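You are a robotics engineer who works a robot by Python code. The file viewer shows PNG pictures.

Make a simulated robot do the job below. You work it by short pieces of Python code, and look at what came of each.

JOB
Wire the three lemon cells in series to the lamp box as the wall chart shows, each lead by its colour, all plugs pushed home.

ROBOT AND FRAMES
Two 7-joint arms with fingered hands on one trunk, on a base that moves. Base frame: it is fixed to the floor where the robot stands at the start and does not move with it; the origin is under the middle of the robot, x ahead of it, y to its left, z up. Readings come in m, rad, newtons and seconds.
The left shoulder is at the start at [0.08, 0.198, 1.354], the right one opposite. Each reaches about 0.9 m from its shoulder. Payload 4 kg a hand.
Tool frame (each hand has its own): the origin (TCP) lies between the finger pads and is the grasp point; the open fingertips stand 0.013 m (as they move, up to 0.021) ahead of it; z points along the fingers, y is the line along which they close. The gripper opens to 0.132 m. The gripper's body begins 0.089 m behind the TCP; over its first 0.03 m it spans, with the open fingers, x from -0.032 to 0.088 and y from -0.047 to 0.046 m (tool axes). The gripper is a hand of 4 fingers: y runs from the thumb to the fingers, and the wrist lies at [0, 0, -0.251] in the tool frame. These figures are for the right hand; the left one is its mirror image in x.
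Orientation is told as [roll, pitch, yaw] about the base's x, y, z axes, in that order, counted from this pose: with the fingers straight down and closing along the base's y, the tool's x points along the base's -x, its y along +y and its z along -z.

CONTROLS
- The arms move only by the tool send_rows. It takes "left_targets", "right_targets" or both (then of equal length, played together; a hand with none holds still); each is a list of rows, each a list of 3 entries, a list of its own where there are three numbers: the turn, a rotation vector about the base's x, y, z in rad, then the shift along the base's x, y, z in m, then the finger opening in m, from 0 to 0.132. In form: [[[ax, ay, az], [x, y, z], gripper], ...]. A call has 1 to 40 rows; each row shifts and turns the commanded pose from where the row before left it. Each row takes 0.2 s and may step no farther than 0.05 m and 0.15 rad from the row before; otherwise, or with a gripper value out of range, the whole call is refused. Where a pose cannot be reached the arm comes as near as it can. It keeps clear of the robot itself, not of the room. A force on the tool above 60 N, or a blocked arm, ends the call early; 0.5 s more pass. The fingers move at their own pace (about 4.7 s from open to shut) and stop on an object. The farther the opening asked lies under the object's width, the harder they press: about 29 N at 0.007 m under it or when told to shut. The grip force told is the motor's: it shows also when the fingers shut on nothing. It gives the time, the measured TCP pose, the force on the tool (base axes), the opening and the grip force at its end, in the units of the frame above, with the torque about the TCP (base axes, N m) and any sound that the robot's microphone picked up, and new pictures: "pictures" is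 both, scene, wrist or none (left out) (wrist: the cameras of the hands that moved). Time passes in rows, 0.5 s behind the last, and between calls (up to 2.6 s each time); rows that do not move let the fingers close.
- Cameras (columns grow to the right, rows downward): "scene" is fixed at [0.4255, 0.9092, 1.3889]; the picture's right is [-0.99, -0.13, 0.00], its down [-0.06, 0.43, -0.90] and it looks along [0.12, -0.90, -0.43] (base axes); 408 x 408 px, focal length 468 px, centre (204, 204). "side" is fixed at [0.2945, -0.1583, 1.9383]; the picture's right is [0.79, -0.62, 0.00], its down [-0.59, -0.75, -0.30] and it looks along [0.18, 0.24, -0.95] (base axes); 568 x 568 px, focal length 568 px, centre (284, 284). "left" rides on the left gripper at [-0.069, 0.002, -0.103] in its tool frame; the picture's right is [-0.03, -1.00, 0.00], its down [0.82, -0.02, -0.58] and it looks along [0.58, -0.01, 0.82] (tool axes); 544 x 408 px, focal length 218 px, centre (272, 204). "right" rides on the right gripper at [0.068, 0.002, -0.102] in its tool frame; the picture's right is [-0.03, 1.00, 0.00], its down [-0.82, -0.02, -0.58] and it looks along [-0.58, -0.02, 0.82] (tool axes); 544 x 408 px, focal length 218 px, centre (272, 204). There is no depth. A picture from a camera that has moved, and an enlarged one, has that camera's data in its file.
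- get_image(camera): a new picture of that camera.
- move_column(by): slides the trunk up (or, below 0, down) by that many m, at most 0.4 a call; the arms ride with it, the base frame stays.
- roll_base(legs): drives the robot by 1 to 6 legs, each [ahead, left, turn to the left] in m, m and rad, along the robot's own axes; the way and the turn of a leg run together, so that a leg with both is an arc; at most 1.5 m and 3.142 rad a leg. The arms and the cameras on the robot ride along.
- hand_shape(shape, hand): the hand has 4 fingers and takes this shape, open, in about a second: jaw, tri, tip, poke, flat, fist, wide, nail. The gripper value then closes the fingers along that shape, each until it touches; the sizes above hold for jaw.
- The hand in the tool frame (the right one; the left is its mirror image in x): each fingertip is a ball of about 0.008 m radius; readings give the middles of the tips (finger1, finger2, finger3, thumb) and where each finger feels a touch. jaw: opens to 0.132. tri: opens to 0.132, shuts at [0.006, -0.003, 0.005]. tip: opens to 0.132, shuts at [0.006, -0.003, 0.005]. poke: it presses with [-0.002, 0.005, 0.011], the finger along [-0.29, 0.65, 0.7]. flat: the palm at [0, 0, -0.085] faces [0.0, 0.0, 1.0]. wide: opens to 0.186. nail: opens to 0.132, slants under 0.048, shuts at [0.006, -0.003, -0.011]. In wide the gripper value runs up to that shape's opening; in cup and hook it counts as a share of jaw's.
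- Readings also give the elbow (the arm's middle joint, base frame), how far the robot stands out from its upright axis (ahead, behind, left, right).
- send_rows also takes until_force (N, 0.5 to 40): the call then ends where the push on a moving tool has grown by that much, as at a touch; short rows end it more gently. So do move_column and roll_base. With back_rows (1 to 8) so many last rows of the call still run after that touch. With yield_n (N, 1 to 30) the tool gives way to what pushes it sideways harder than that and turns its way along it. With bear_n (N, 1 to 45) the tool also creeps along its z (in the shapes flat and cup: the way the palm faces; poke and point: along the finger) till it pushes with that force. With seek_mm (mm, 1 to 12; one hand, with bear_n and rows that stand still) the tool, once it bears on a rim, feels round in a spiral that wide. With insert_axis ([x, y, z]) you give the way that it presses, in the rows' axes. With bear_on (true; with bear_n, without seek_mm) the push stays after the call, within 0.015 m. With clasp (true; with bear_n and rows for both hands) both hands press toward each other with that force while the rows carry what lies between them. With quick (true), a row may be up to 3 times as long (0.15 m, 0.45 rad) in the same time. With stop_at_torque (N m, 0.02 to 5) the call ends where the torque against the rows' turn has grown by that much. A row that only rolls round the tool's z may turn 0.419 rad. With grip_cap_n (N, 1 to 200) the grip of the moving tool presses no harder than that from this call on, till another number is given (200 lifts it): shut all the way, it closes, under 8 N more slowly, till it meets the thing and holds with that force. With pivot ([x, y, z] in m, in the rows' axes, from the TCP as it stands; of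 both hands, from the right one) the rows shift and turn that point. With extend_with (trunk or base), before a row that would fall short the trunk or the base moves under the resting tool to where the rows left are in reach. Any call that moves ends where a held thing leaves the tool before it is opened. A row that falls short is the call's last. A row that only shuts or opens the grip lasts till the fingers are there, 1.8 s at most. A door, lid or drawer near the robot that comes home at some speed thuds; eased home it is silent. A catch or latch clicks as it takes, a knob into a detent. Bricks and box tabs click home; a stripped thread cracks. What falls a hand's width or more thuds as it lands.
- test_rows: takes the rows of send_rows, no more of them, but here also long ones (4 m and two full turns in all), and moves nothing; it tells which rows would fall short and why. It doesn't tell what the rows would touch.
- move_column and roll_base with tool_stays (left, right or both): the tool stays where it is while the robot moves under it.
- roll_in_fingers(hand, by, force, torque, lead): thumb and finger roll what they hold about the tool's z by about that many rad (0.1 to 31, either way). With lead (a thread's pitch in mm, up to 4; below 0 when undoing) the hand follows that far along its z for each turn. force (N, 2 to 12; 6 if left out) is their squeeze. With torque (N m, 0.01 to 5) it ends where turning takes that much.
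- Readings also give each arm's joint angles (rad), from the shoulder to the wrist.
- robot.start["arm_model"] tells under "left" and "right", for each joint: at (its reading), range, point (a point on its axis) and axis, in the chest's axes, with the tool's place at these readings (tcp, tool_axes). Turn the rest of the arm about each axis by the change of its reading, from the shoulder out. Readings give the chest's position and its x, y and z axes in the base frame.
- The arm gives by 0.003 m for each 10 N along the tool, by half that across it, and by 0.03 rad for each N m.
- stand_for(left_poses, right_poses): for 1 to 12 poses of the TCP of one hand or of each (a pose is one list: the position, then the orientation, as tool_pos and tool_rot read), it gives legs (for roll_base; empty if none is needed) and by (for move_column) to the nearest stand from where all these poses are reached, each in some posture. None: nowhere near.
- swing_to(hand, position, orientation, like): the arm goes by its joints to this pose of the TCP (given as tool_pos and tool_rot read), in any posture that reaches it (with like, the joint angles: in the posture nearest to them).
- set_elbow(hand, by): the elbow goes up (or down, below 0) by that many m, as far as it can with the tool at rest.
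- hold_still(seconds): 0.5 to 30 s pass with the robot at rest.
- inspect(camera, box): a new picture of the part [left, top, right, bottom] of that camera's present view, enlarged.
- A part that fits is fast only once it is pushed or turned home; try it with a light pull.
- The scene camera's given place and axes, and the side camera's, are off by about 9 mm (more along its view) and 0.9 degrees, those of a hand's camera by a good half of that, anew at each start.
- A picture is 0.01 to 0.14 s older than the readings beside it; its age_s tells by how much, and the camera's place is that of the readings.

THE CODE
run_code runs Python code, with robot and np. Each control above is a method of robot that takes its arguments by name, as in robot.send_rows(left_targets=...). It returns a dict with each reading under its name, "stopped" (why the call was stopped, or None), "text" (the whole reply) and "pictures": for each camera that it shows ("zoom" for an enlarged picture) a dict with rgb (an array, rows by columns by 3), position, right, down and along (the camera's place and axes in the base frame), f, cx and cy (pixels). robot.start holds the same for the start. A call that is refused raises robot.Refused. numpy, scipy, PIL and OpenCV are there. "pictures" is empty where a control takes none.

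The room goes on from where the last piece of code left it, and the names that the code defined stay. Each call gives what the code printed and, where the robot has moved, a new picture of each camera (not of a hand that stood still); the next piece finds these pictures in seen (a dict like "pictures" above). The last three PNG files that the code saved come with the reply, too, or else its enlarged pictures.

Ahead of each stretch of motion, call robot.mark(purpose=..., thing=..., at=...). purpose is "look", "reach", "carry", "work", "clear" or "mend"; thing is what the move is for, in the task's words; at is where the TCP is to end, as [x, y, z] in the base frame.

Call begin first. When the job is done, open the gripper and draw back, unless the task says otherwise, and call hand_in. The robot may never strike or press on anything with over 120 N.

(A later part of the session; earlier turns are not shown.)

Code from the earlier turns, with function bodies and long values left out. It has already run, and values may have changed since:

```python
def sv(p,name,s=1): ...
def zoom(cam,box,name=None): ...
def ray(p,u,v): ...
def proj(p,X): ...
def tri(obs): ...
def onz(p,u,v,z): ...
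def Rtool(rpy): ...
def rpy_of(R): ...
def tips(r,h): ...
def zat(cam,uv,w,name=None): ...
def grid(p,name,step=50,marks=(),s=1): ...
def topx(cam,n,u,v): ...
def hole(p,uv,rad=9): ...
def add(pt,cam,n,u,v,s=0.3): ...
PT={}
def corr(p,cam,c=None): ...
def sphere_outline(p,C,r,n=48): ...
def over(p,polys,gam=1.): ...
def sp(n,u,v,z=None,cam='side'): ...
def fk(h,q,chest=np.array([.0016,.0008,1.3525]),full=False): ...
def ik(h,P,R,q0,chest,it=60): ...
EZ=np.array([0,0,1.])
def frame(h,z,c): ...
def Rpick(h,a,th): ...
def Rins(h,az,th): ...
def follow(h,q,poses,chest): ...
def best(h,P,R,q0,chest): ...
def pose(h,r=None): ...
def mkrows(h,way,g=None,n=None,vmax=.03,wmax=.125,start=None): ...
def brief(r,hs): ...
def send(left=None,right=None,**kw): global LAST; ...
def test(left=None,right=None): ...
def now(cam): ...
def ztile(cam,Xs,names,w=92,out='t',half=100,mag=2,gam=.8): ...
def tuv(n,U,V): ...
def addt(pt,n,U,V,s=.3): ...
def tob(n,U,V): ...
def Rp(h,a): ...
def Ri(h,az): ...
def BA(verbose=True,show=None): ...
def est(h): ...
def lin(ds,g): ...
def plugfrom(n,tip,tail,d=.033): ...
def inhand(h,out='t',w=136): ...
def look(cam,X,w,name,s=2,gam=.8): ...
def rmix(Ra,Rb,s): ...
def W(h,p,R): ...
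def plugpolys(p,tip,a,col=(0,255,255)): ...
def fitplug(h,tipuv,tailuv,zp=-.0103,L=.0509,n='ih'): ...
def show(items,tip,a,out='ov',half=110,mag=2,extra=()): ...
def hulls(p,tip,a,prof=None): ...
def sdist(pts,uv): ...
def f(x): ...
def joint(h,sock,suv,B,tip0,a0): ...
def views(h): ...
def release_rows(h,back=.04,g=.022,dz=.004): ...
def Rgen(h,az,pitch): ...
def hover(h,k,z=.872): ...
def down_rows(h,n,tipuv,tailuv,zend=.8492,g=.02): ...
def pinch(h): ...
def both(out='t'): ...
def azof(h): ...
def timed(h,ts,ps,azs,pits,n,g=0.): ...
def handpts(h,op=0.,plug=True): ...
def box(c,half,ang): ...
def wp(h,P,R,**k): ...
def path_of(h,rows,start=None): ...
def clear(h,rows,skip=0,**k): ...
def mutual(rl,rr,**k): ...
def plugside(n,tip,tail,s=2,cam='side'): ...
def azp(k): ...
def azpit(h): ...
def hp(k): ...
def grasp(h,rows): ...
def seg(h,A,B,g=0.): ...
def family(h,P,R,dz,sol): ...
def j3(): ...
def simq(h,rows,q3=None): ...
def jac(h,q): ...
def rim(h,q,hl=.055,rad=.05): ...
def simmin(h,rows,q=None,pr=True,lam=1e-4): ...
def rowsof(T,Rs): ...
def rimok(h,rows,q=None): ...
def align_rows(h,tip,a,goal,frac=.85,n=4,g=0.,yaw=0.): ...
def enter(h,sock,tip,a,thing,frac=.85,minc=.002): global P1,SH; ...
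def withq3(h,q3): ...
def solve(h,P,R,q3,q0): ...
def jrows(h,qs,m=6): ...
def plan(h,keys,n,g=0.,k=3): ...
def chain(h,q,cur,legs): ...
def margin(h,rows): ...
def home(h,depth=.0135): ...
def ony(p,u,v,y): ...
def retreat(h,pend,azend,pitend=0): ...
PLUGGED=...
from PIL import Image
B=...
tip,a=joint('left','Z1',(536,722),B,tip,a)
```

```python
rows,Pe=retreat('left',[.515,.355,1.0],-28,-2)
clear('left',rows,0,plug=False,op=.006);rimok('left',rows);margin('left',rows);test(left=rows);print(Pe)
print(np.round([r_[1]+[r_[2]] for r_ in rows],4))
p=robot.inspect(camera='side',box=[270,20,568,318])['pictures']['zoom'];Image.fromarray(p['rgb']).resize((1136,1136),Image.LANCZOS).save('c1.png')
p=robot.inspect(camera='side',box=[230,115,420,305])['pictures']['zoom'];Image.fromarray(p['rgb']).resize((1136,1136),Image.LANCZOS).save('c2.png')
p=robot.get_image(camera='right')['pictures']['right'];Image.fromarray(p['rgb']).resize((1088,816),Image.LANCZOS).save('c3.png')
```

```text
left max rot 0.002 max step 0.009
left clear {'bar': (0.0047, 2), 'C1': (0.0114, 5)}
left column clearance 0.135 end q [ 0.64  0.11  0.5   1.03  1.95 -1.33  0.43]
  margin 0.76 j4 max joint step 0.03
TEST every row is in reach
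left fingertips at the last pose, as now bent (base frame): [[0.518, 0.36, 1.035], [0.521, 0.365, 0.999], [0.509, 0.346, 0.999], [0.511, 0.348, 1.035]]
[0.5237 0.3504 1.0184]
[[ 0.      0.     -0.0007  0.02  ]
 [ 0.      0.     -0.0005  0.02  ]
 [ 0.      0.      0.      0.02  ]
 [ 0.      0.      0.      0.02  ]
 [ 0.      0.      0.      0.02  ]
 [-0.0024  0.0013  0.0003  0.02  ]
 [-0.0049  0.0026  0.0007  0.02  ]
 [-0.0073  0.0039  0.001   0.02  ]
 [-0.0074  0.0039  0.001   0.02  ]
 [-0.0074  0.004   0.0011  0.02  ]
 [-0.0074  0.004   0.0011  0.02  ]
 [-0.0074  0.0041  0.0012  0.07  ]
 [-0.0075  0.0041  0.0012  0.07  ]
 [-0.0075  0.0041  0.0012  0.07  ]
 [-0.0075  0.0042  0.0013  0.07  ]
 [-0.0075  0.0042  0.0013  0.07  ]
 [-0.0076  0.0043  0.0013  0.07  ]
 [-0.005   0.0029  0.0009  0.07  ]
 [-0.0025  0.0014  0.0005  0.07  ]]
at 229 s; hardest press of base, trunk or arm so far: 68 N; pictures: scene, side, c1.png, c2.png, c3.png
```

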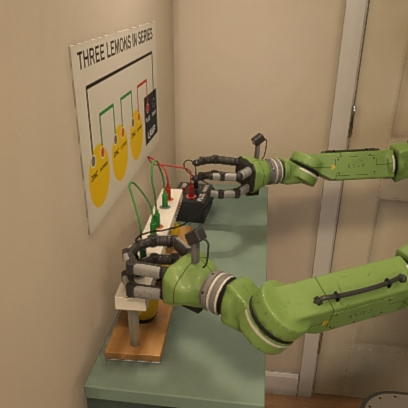

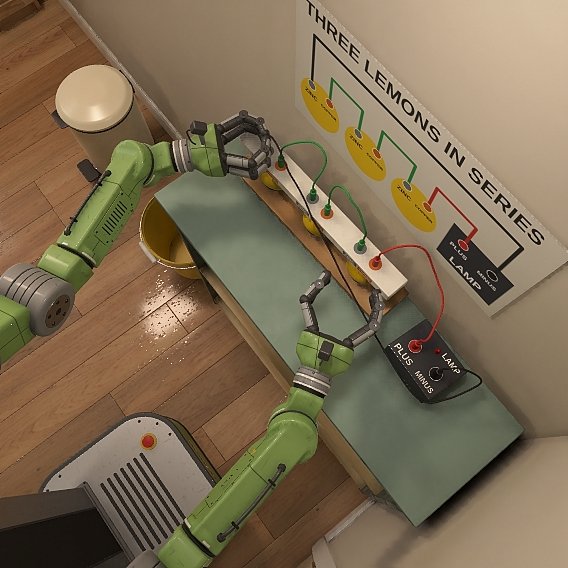

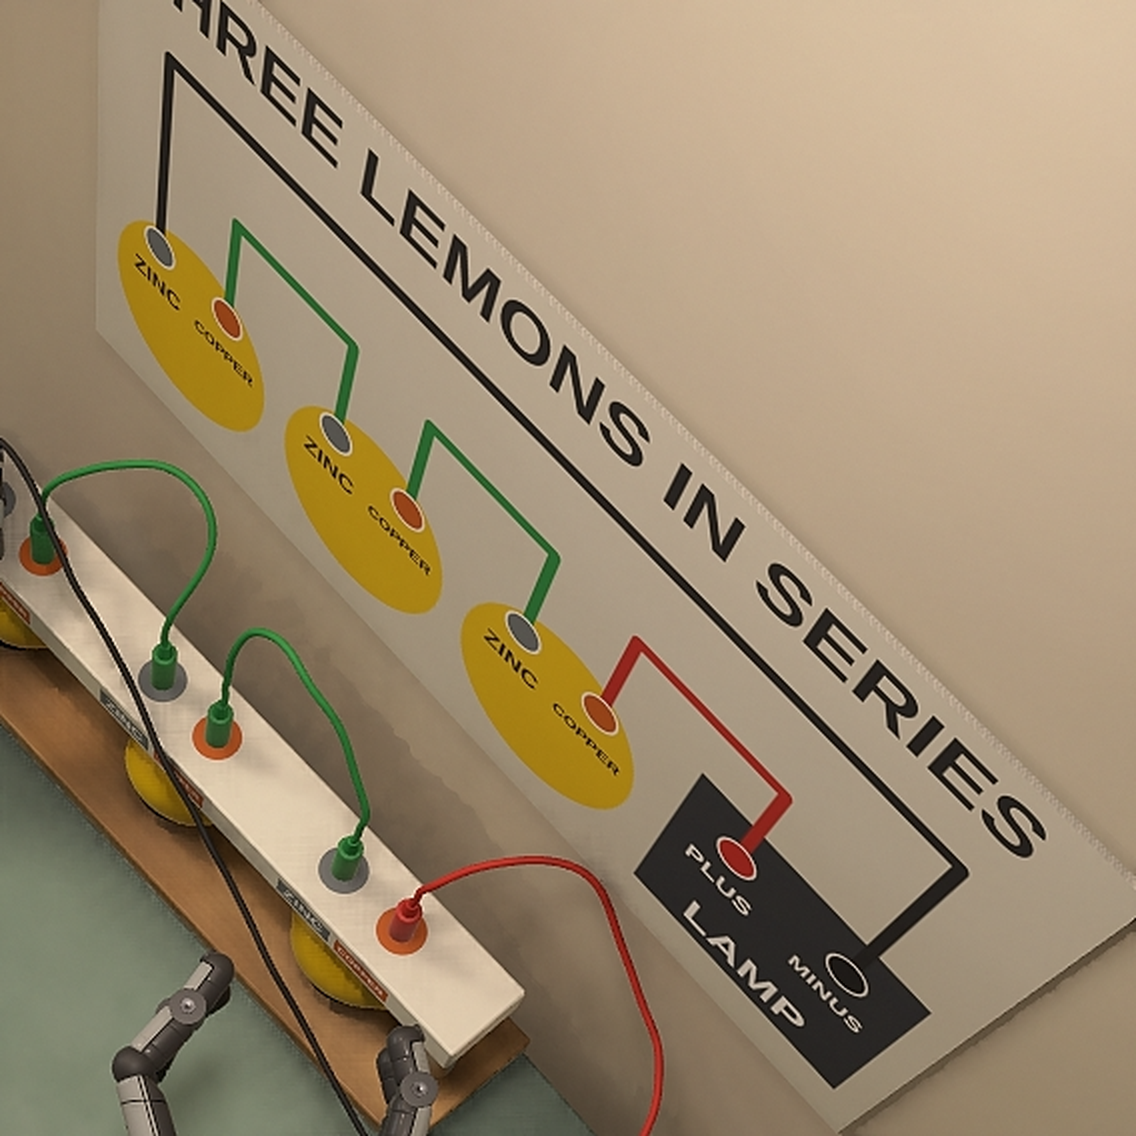

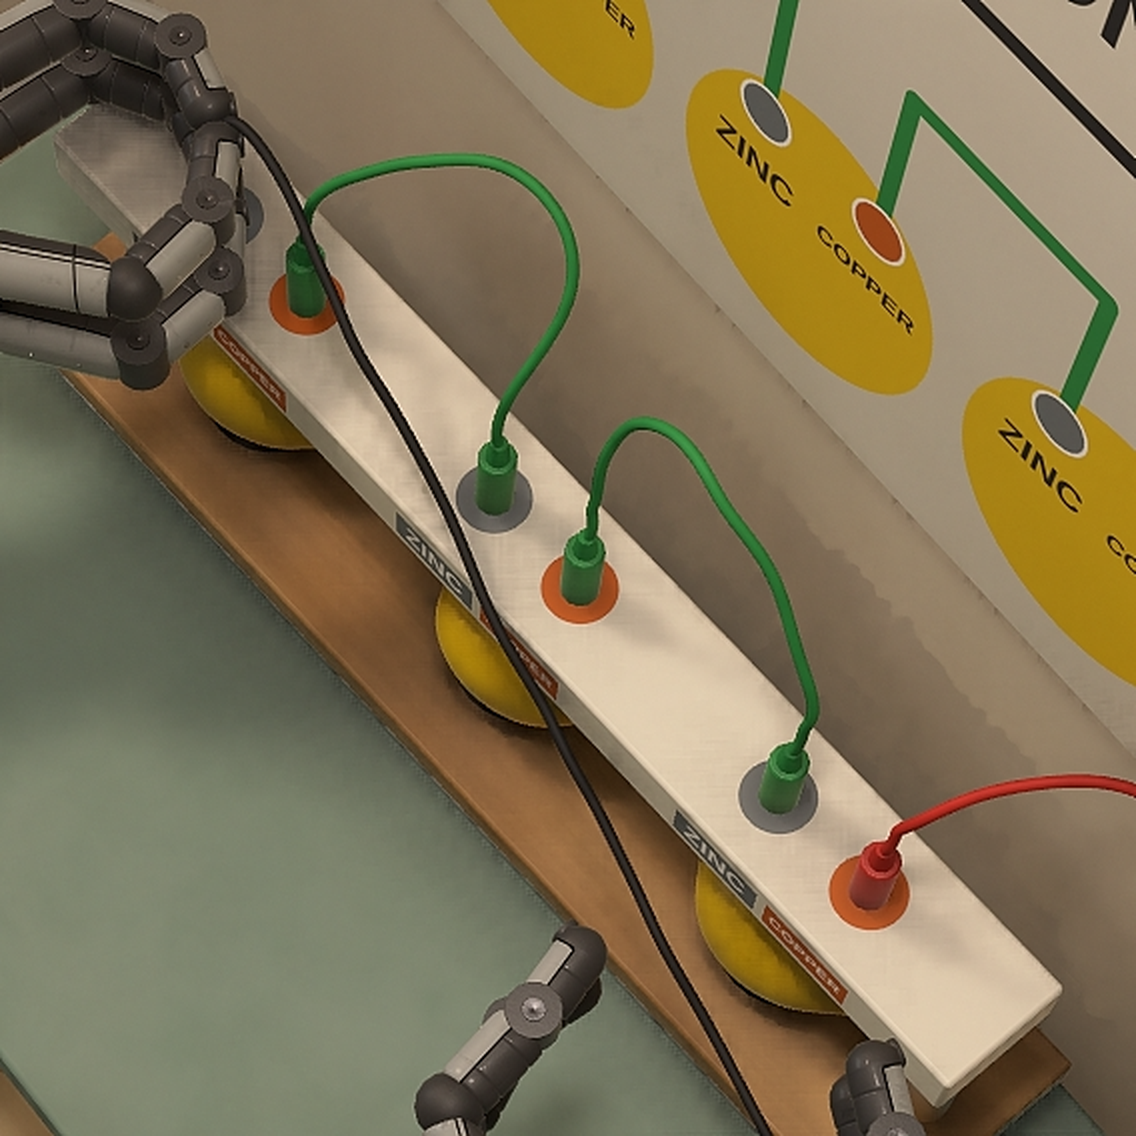

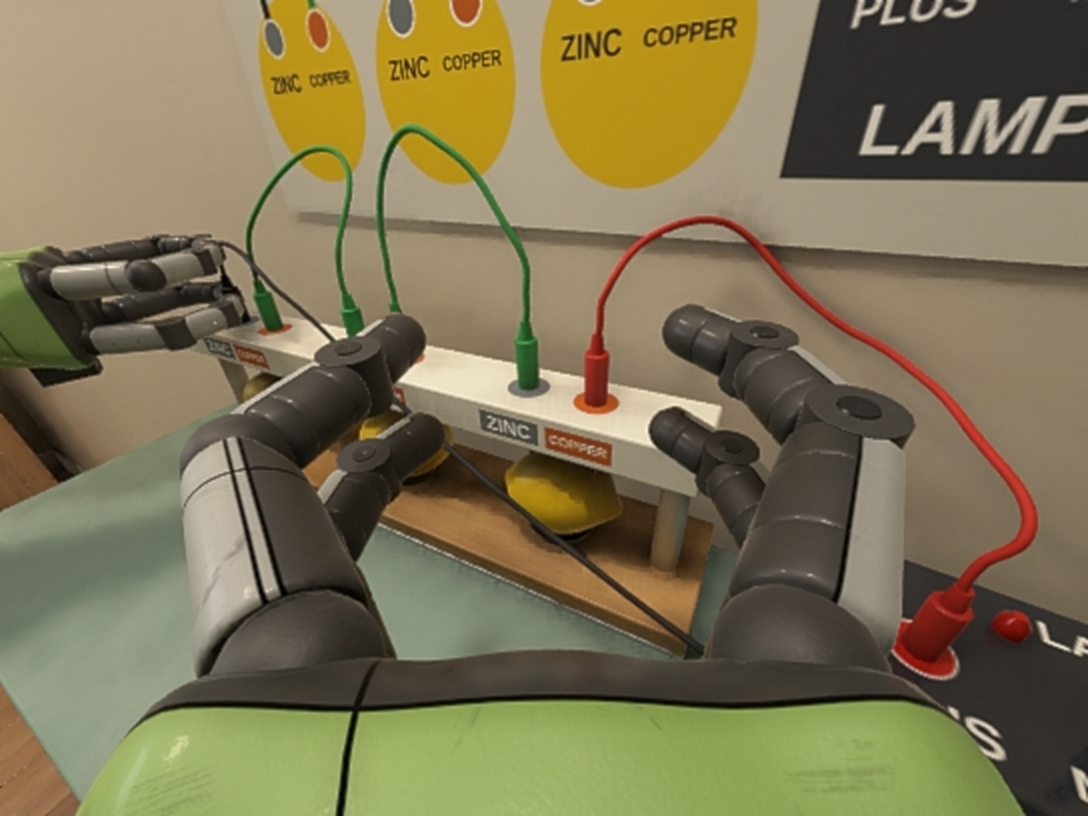

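```python
rows,Pe=retreat('left',[.50,.363,1.005],-28,-2)
a0,p0=azpit('right');pr=pinch('right')
rr,Tr,_=timed('right',[0,1],[pr+[-.045,-.02,.005]],[a0,a0],[p0,p0],14,.07)
rr=lin([[0,0,0]]*5,.07)+rr
ok=[clear('left',rows,0,plug=False,op=.006)>.003,rimok('left',rows)>.03,margin('left',rows)>.1,rimok('right',rr)>.03,margin('right',rr)>.1,'every row' in test(left=rows,right=rr)]
print(ok)
if all(ok):
    robot.mark(purpose='clear',thing="black lead's plug",at=Pe.round(3).tolist())
    r=send(left=rows,right=rr);PLUGGED.append('Z1')
    look('side',np.array([.58,-.17,.9]),170,'lb',gam=.7)
    look('scene',PT['Z1']+[0,-.03,.03],90,'h1',gam=.65)
    p=robot.inspect(camera='side',box=[230,115,420,305])['pictures']['zoom'];Image.fromarray(p['rgb']).resize((1136,1136),Image.LANCZOS).save('c2.png')
```

```text
left max rot 0.002 max step 0.012
right max rot 0.000 max step 0.004
left clear {'bar': (0.0047, 2), 'C1': (0.0114, 5)}
left column clearance 0.133 end q [ 0.68  0.07  0.52  1.06  1.96 -1.38  0.47]
  margin 0.76 j4 max joint step 0.03
right column clearance 0.031 end q [-0.13 -0.61  1.25  0.89  1.94 -0.45 -0.13]
  margin 0.41 j3 max joint step 0.02
TEST every row is in reach
left fingertips at the last pose, as now bent (base frame): [[0.503, 0.368, 1.04], [0.506, 0.372, 1.004], [0.494, 0.354, 1.004], [0.496, 0.356, 1.04]]
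right fingertips at the last pose, as now bent (base frame): [[0.516, -0.067, 1.042], [0.518, -0.066, 1.006], [0.476, 0.009, 1.006], [0.474, 0.008, 1.042]]
[True, np.True_, np.True_, np.True_, np.True_, True]
t 234.5 stopped: None
left pos [0.5092, 0.3585, 1.023] rot [3.111, -1.539, 2.689] F [-0.5, 0.1, 0.2] T [0.0, 0.02, 0.02] open 0.0699 grip 0.1 
  tips [[-0.018, 0.043, 0.004], [0.0183, 0.0426, 0.0033], [0.0184, -0.0437, 0.0044], [-0.0178, -0.0424, 0.0042]] 
  q [0.675, 0.073, 0.522, 1.068, 1.953, -1.368, 0.471]
right pos [0.4931, -0.0308, 1.0237] rot [-3.062, 1.517, 0.589] F [0.0, 0.4, 0.4] T [0.0, 0.0, 0.0] open 0.0696 grip 0.1 
  tips [[0.0182, 0.0428, 0.0044], [-0.0185, 0.0424, 0.0037], [-0.0178, -0.0432, 0.0034], [0.0177, -0.0435, 0.0042]] 
  q [-0.131, -0.606, 1.241, 0.897, 1.927, -0.454, -0.117]
  > left joints allow a turn about the tool's z of: [3.491, -2.793]
  > right joints allow a turn about the tool's z of: [3.491, -3.491]
  > hardest press of base, trunk or arm so far: 68 N
  > stops so far: 2
at 235 s; hardest press of base, trunk or arm so far: 68 N; pictures: scene, right, left, side, lb.png, h1.png, c2.png
```

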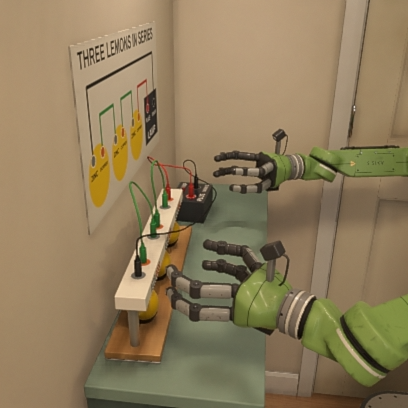

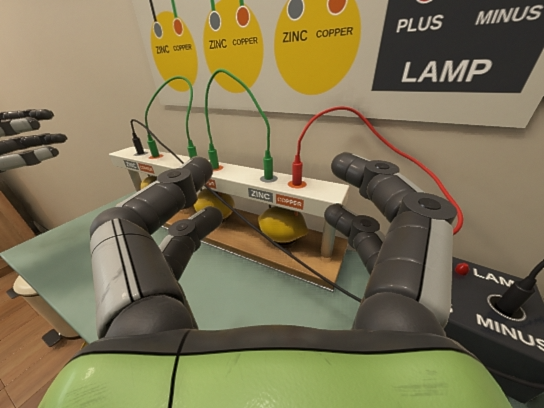

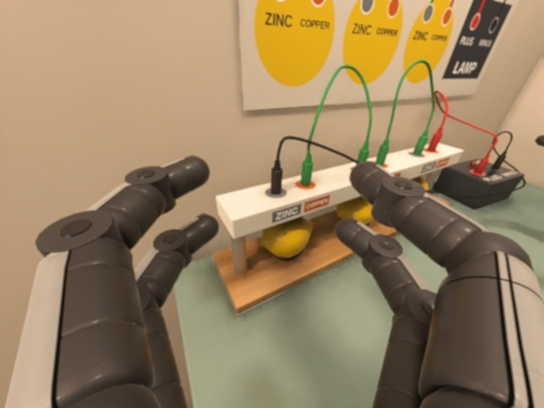

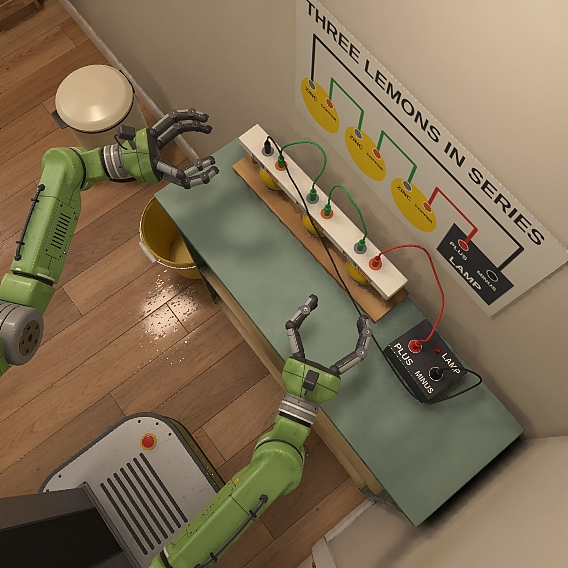

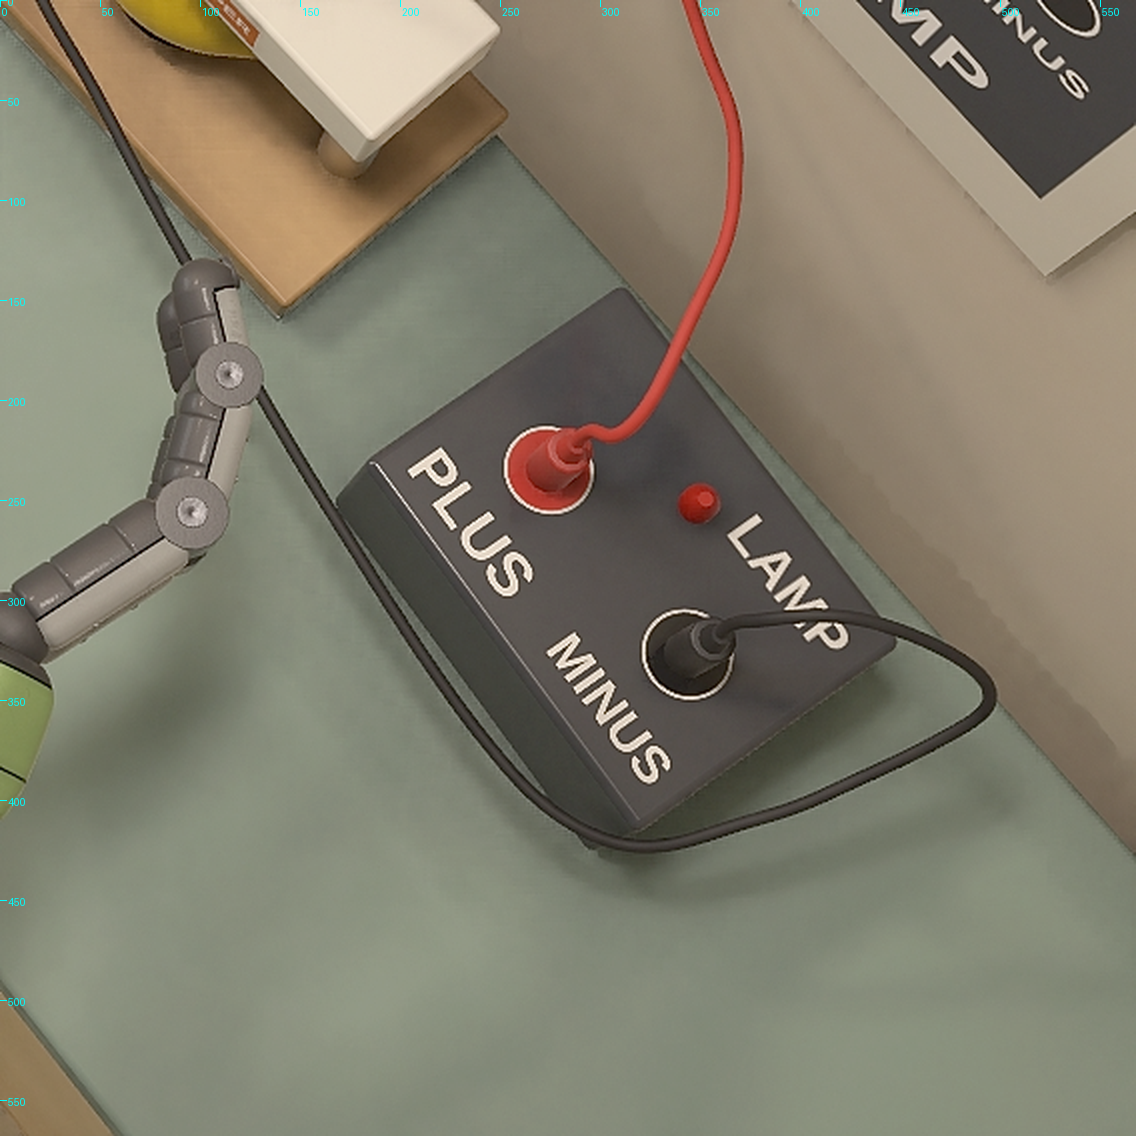

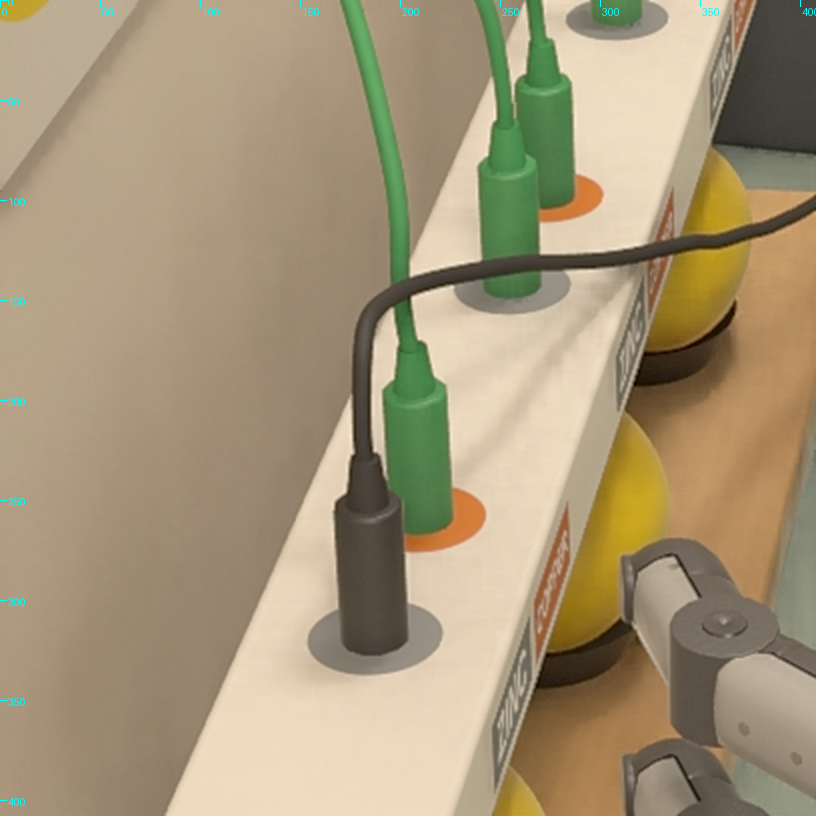

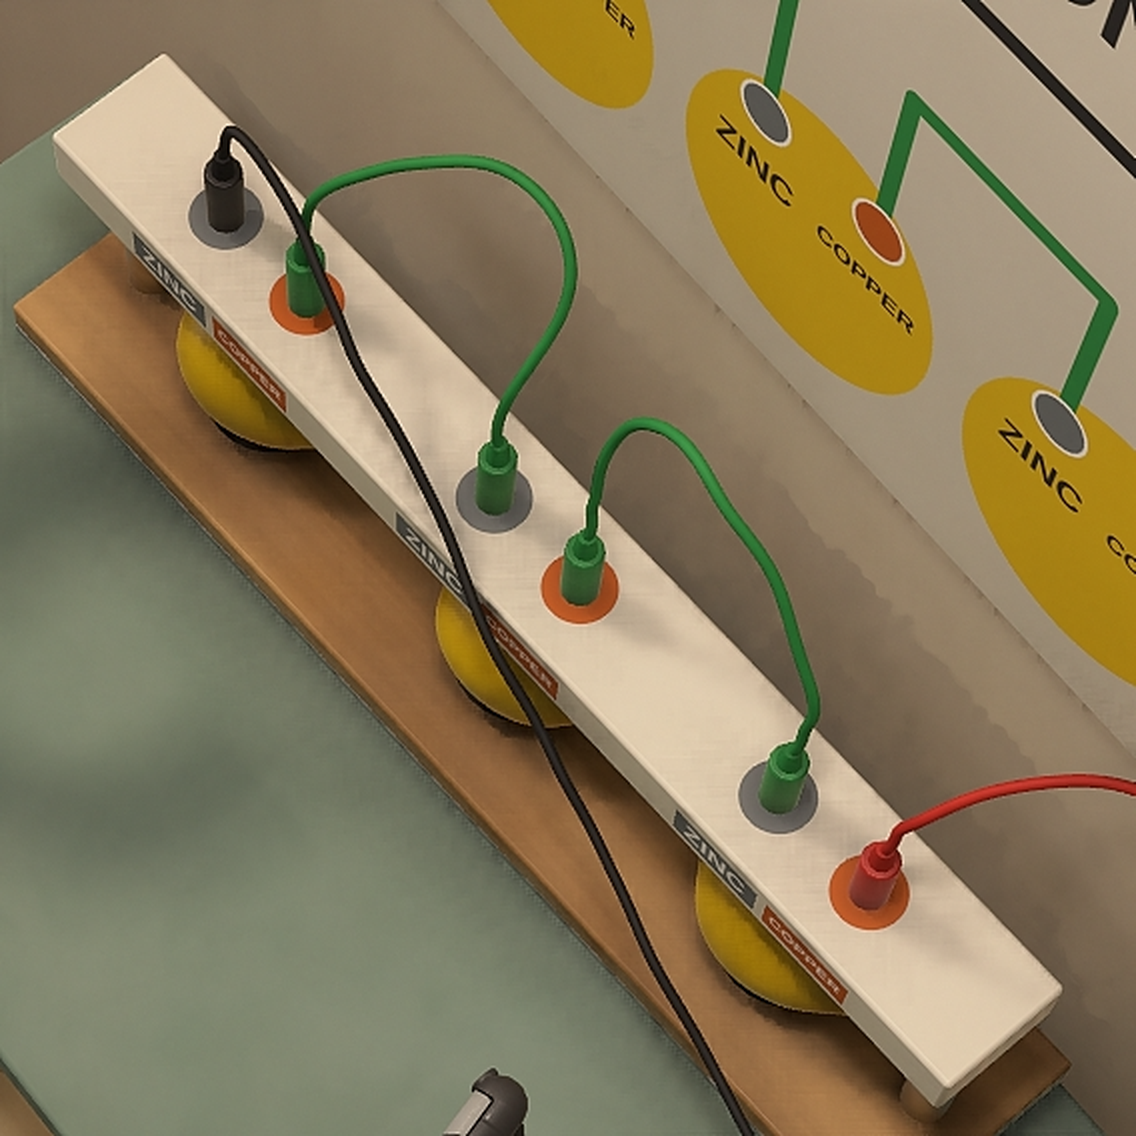

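```python
ims=[]
for k in ['Z1','C1','Z2','C2','Z3','C3','P','M']:
    c=now('scene');d=np.linalg.norm(PT[k]-c['position'])
    p=zat('scene',proj(c,PT[k]+EZ*.012),68);im=(255*(p['rgb']/255.)**.6).astype(np.uint8)
    w=int(.035/d*468*6);H=im.shape[0]//2
    ims.append(np.array(Image.fromarray(im[H-w:H+w,H-w:H+w]).resize((380,380),Image.LANCZOS)))
Image.fromarray(np.vstack([np.hstack(ims[:4]),np.hstack(ims[4:])])).save('c1.png')
p=robot.inspect(camera='right',box=[408,240,544,342])['pictures']['zoom'];Image.fromarray((255*(p['rgb']/255.)**.6).astype(np.uint8)).resize((1088,816),Image.LANCZOS).save('c2.png')
s0=robot.start['pictures'].get('side');s1=robot.get_image(camera='side')['pictures']['side']
if s0 is not None:
    print(s0['rgb'][349:354,436:441].reshape(-1,3).mean(0),s1['rgb'][349:354,436:441].reshape(-1,3).mean(0))
    Image.fromarray(np.hstack([s0['rgb'],s1['rgb']])).resize((1704,852),Image.LANCZOS).save('c3.png')
```

```text
[91.24 22.8  18.16] [83.36 20.6  17.24]
at 235 s; hardest press of base, trunk or arm so far: 68 N; pictures: c1.png, c2.png, c3.png
```

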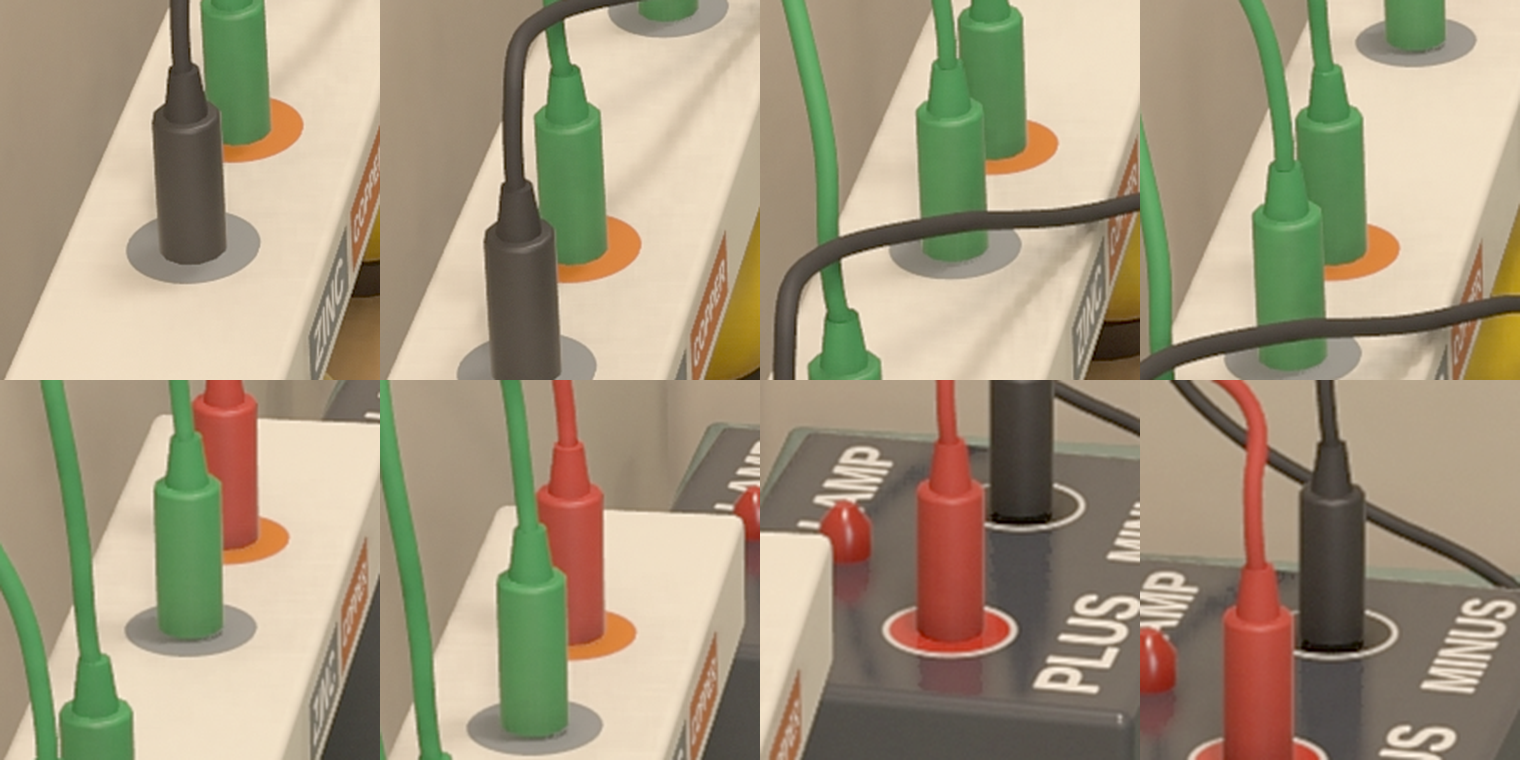

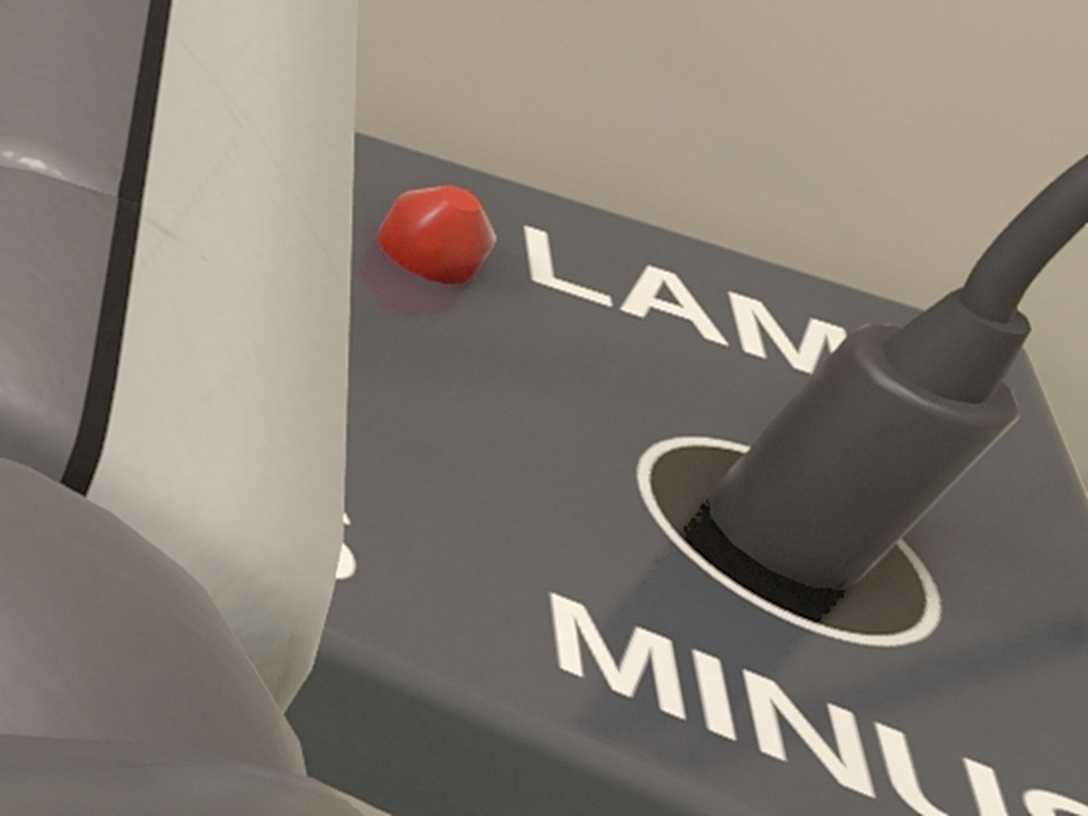

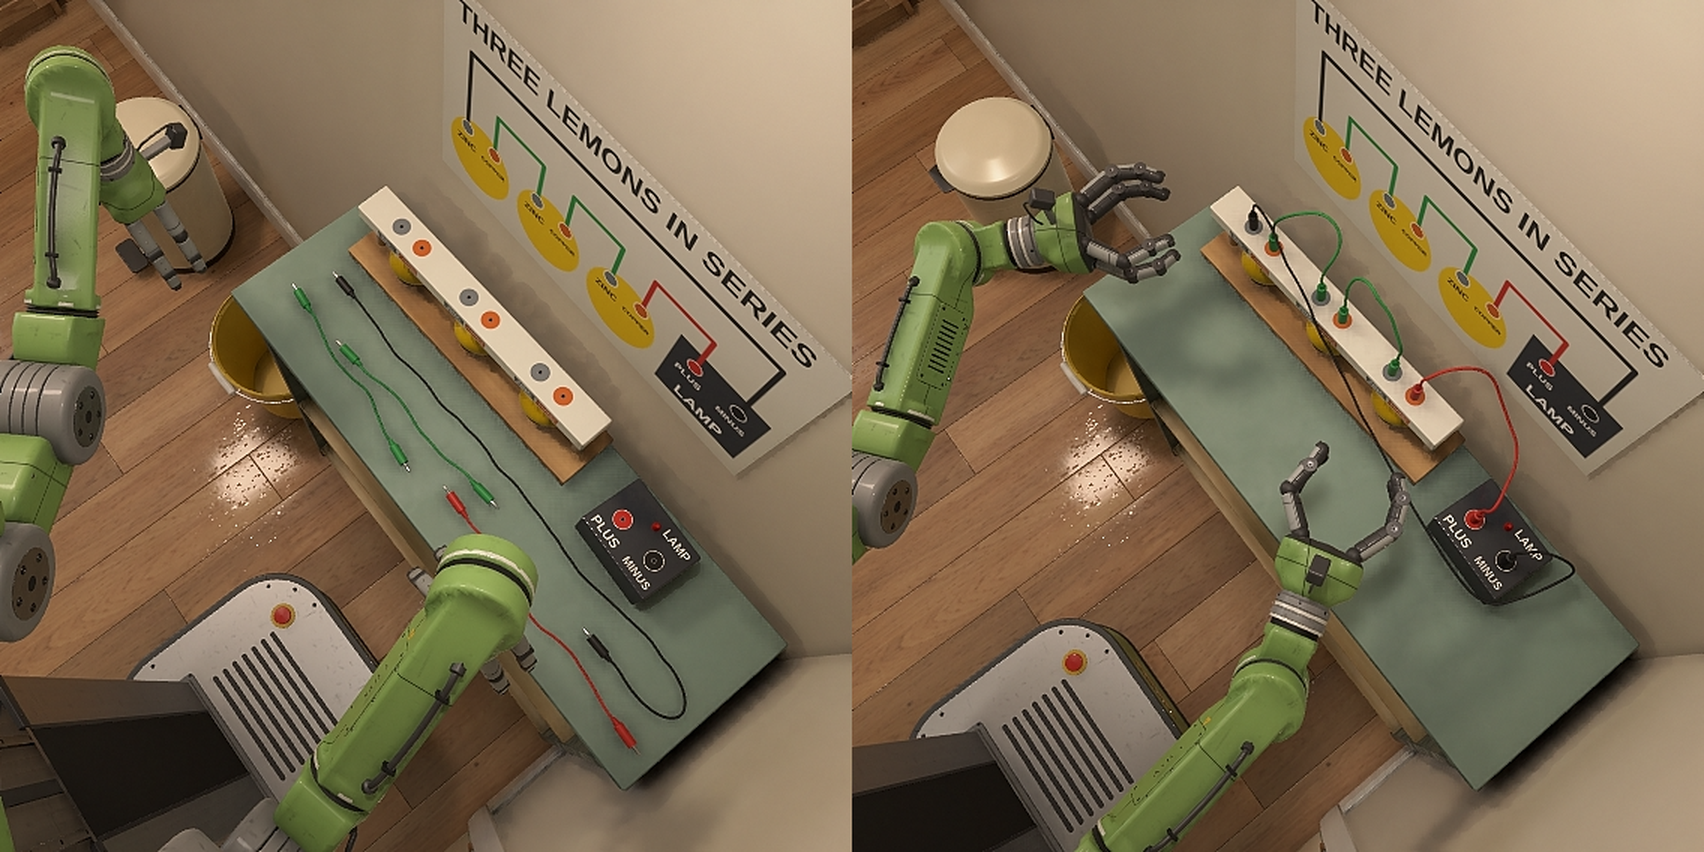

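Request:
hand_in()

```text
Handed in.
```

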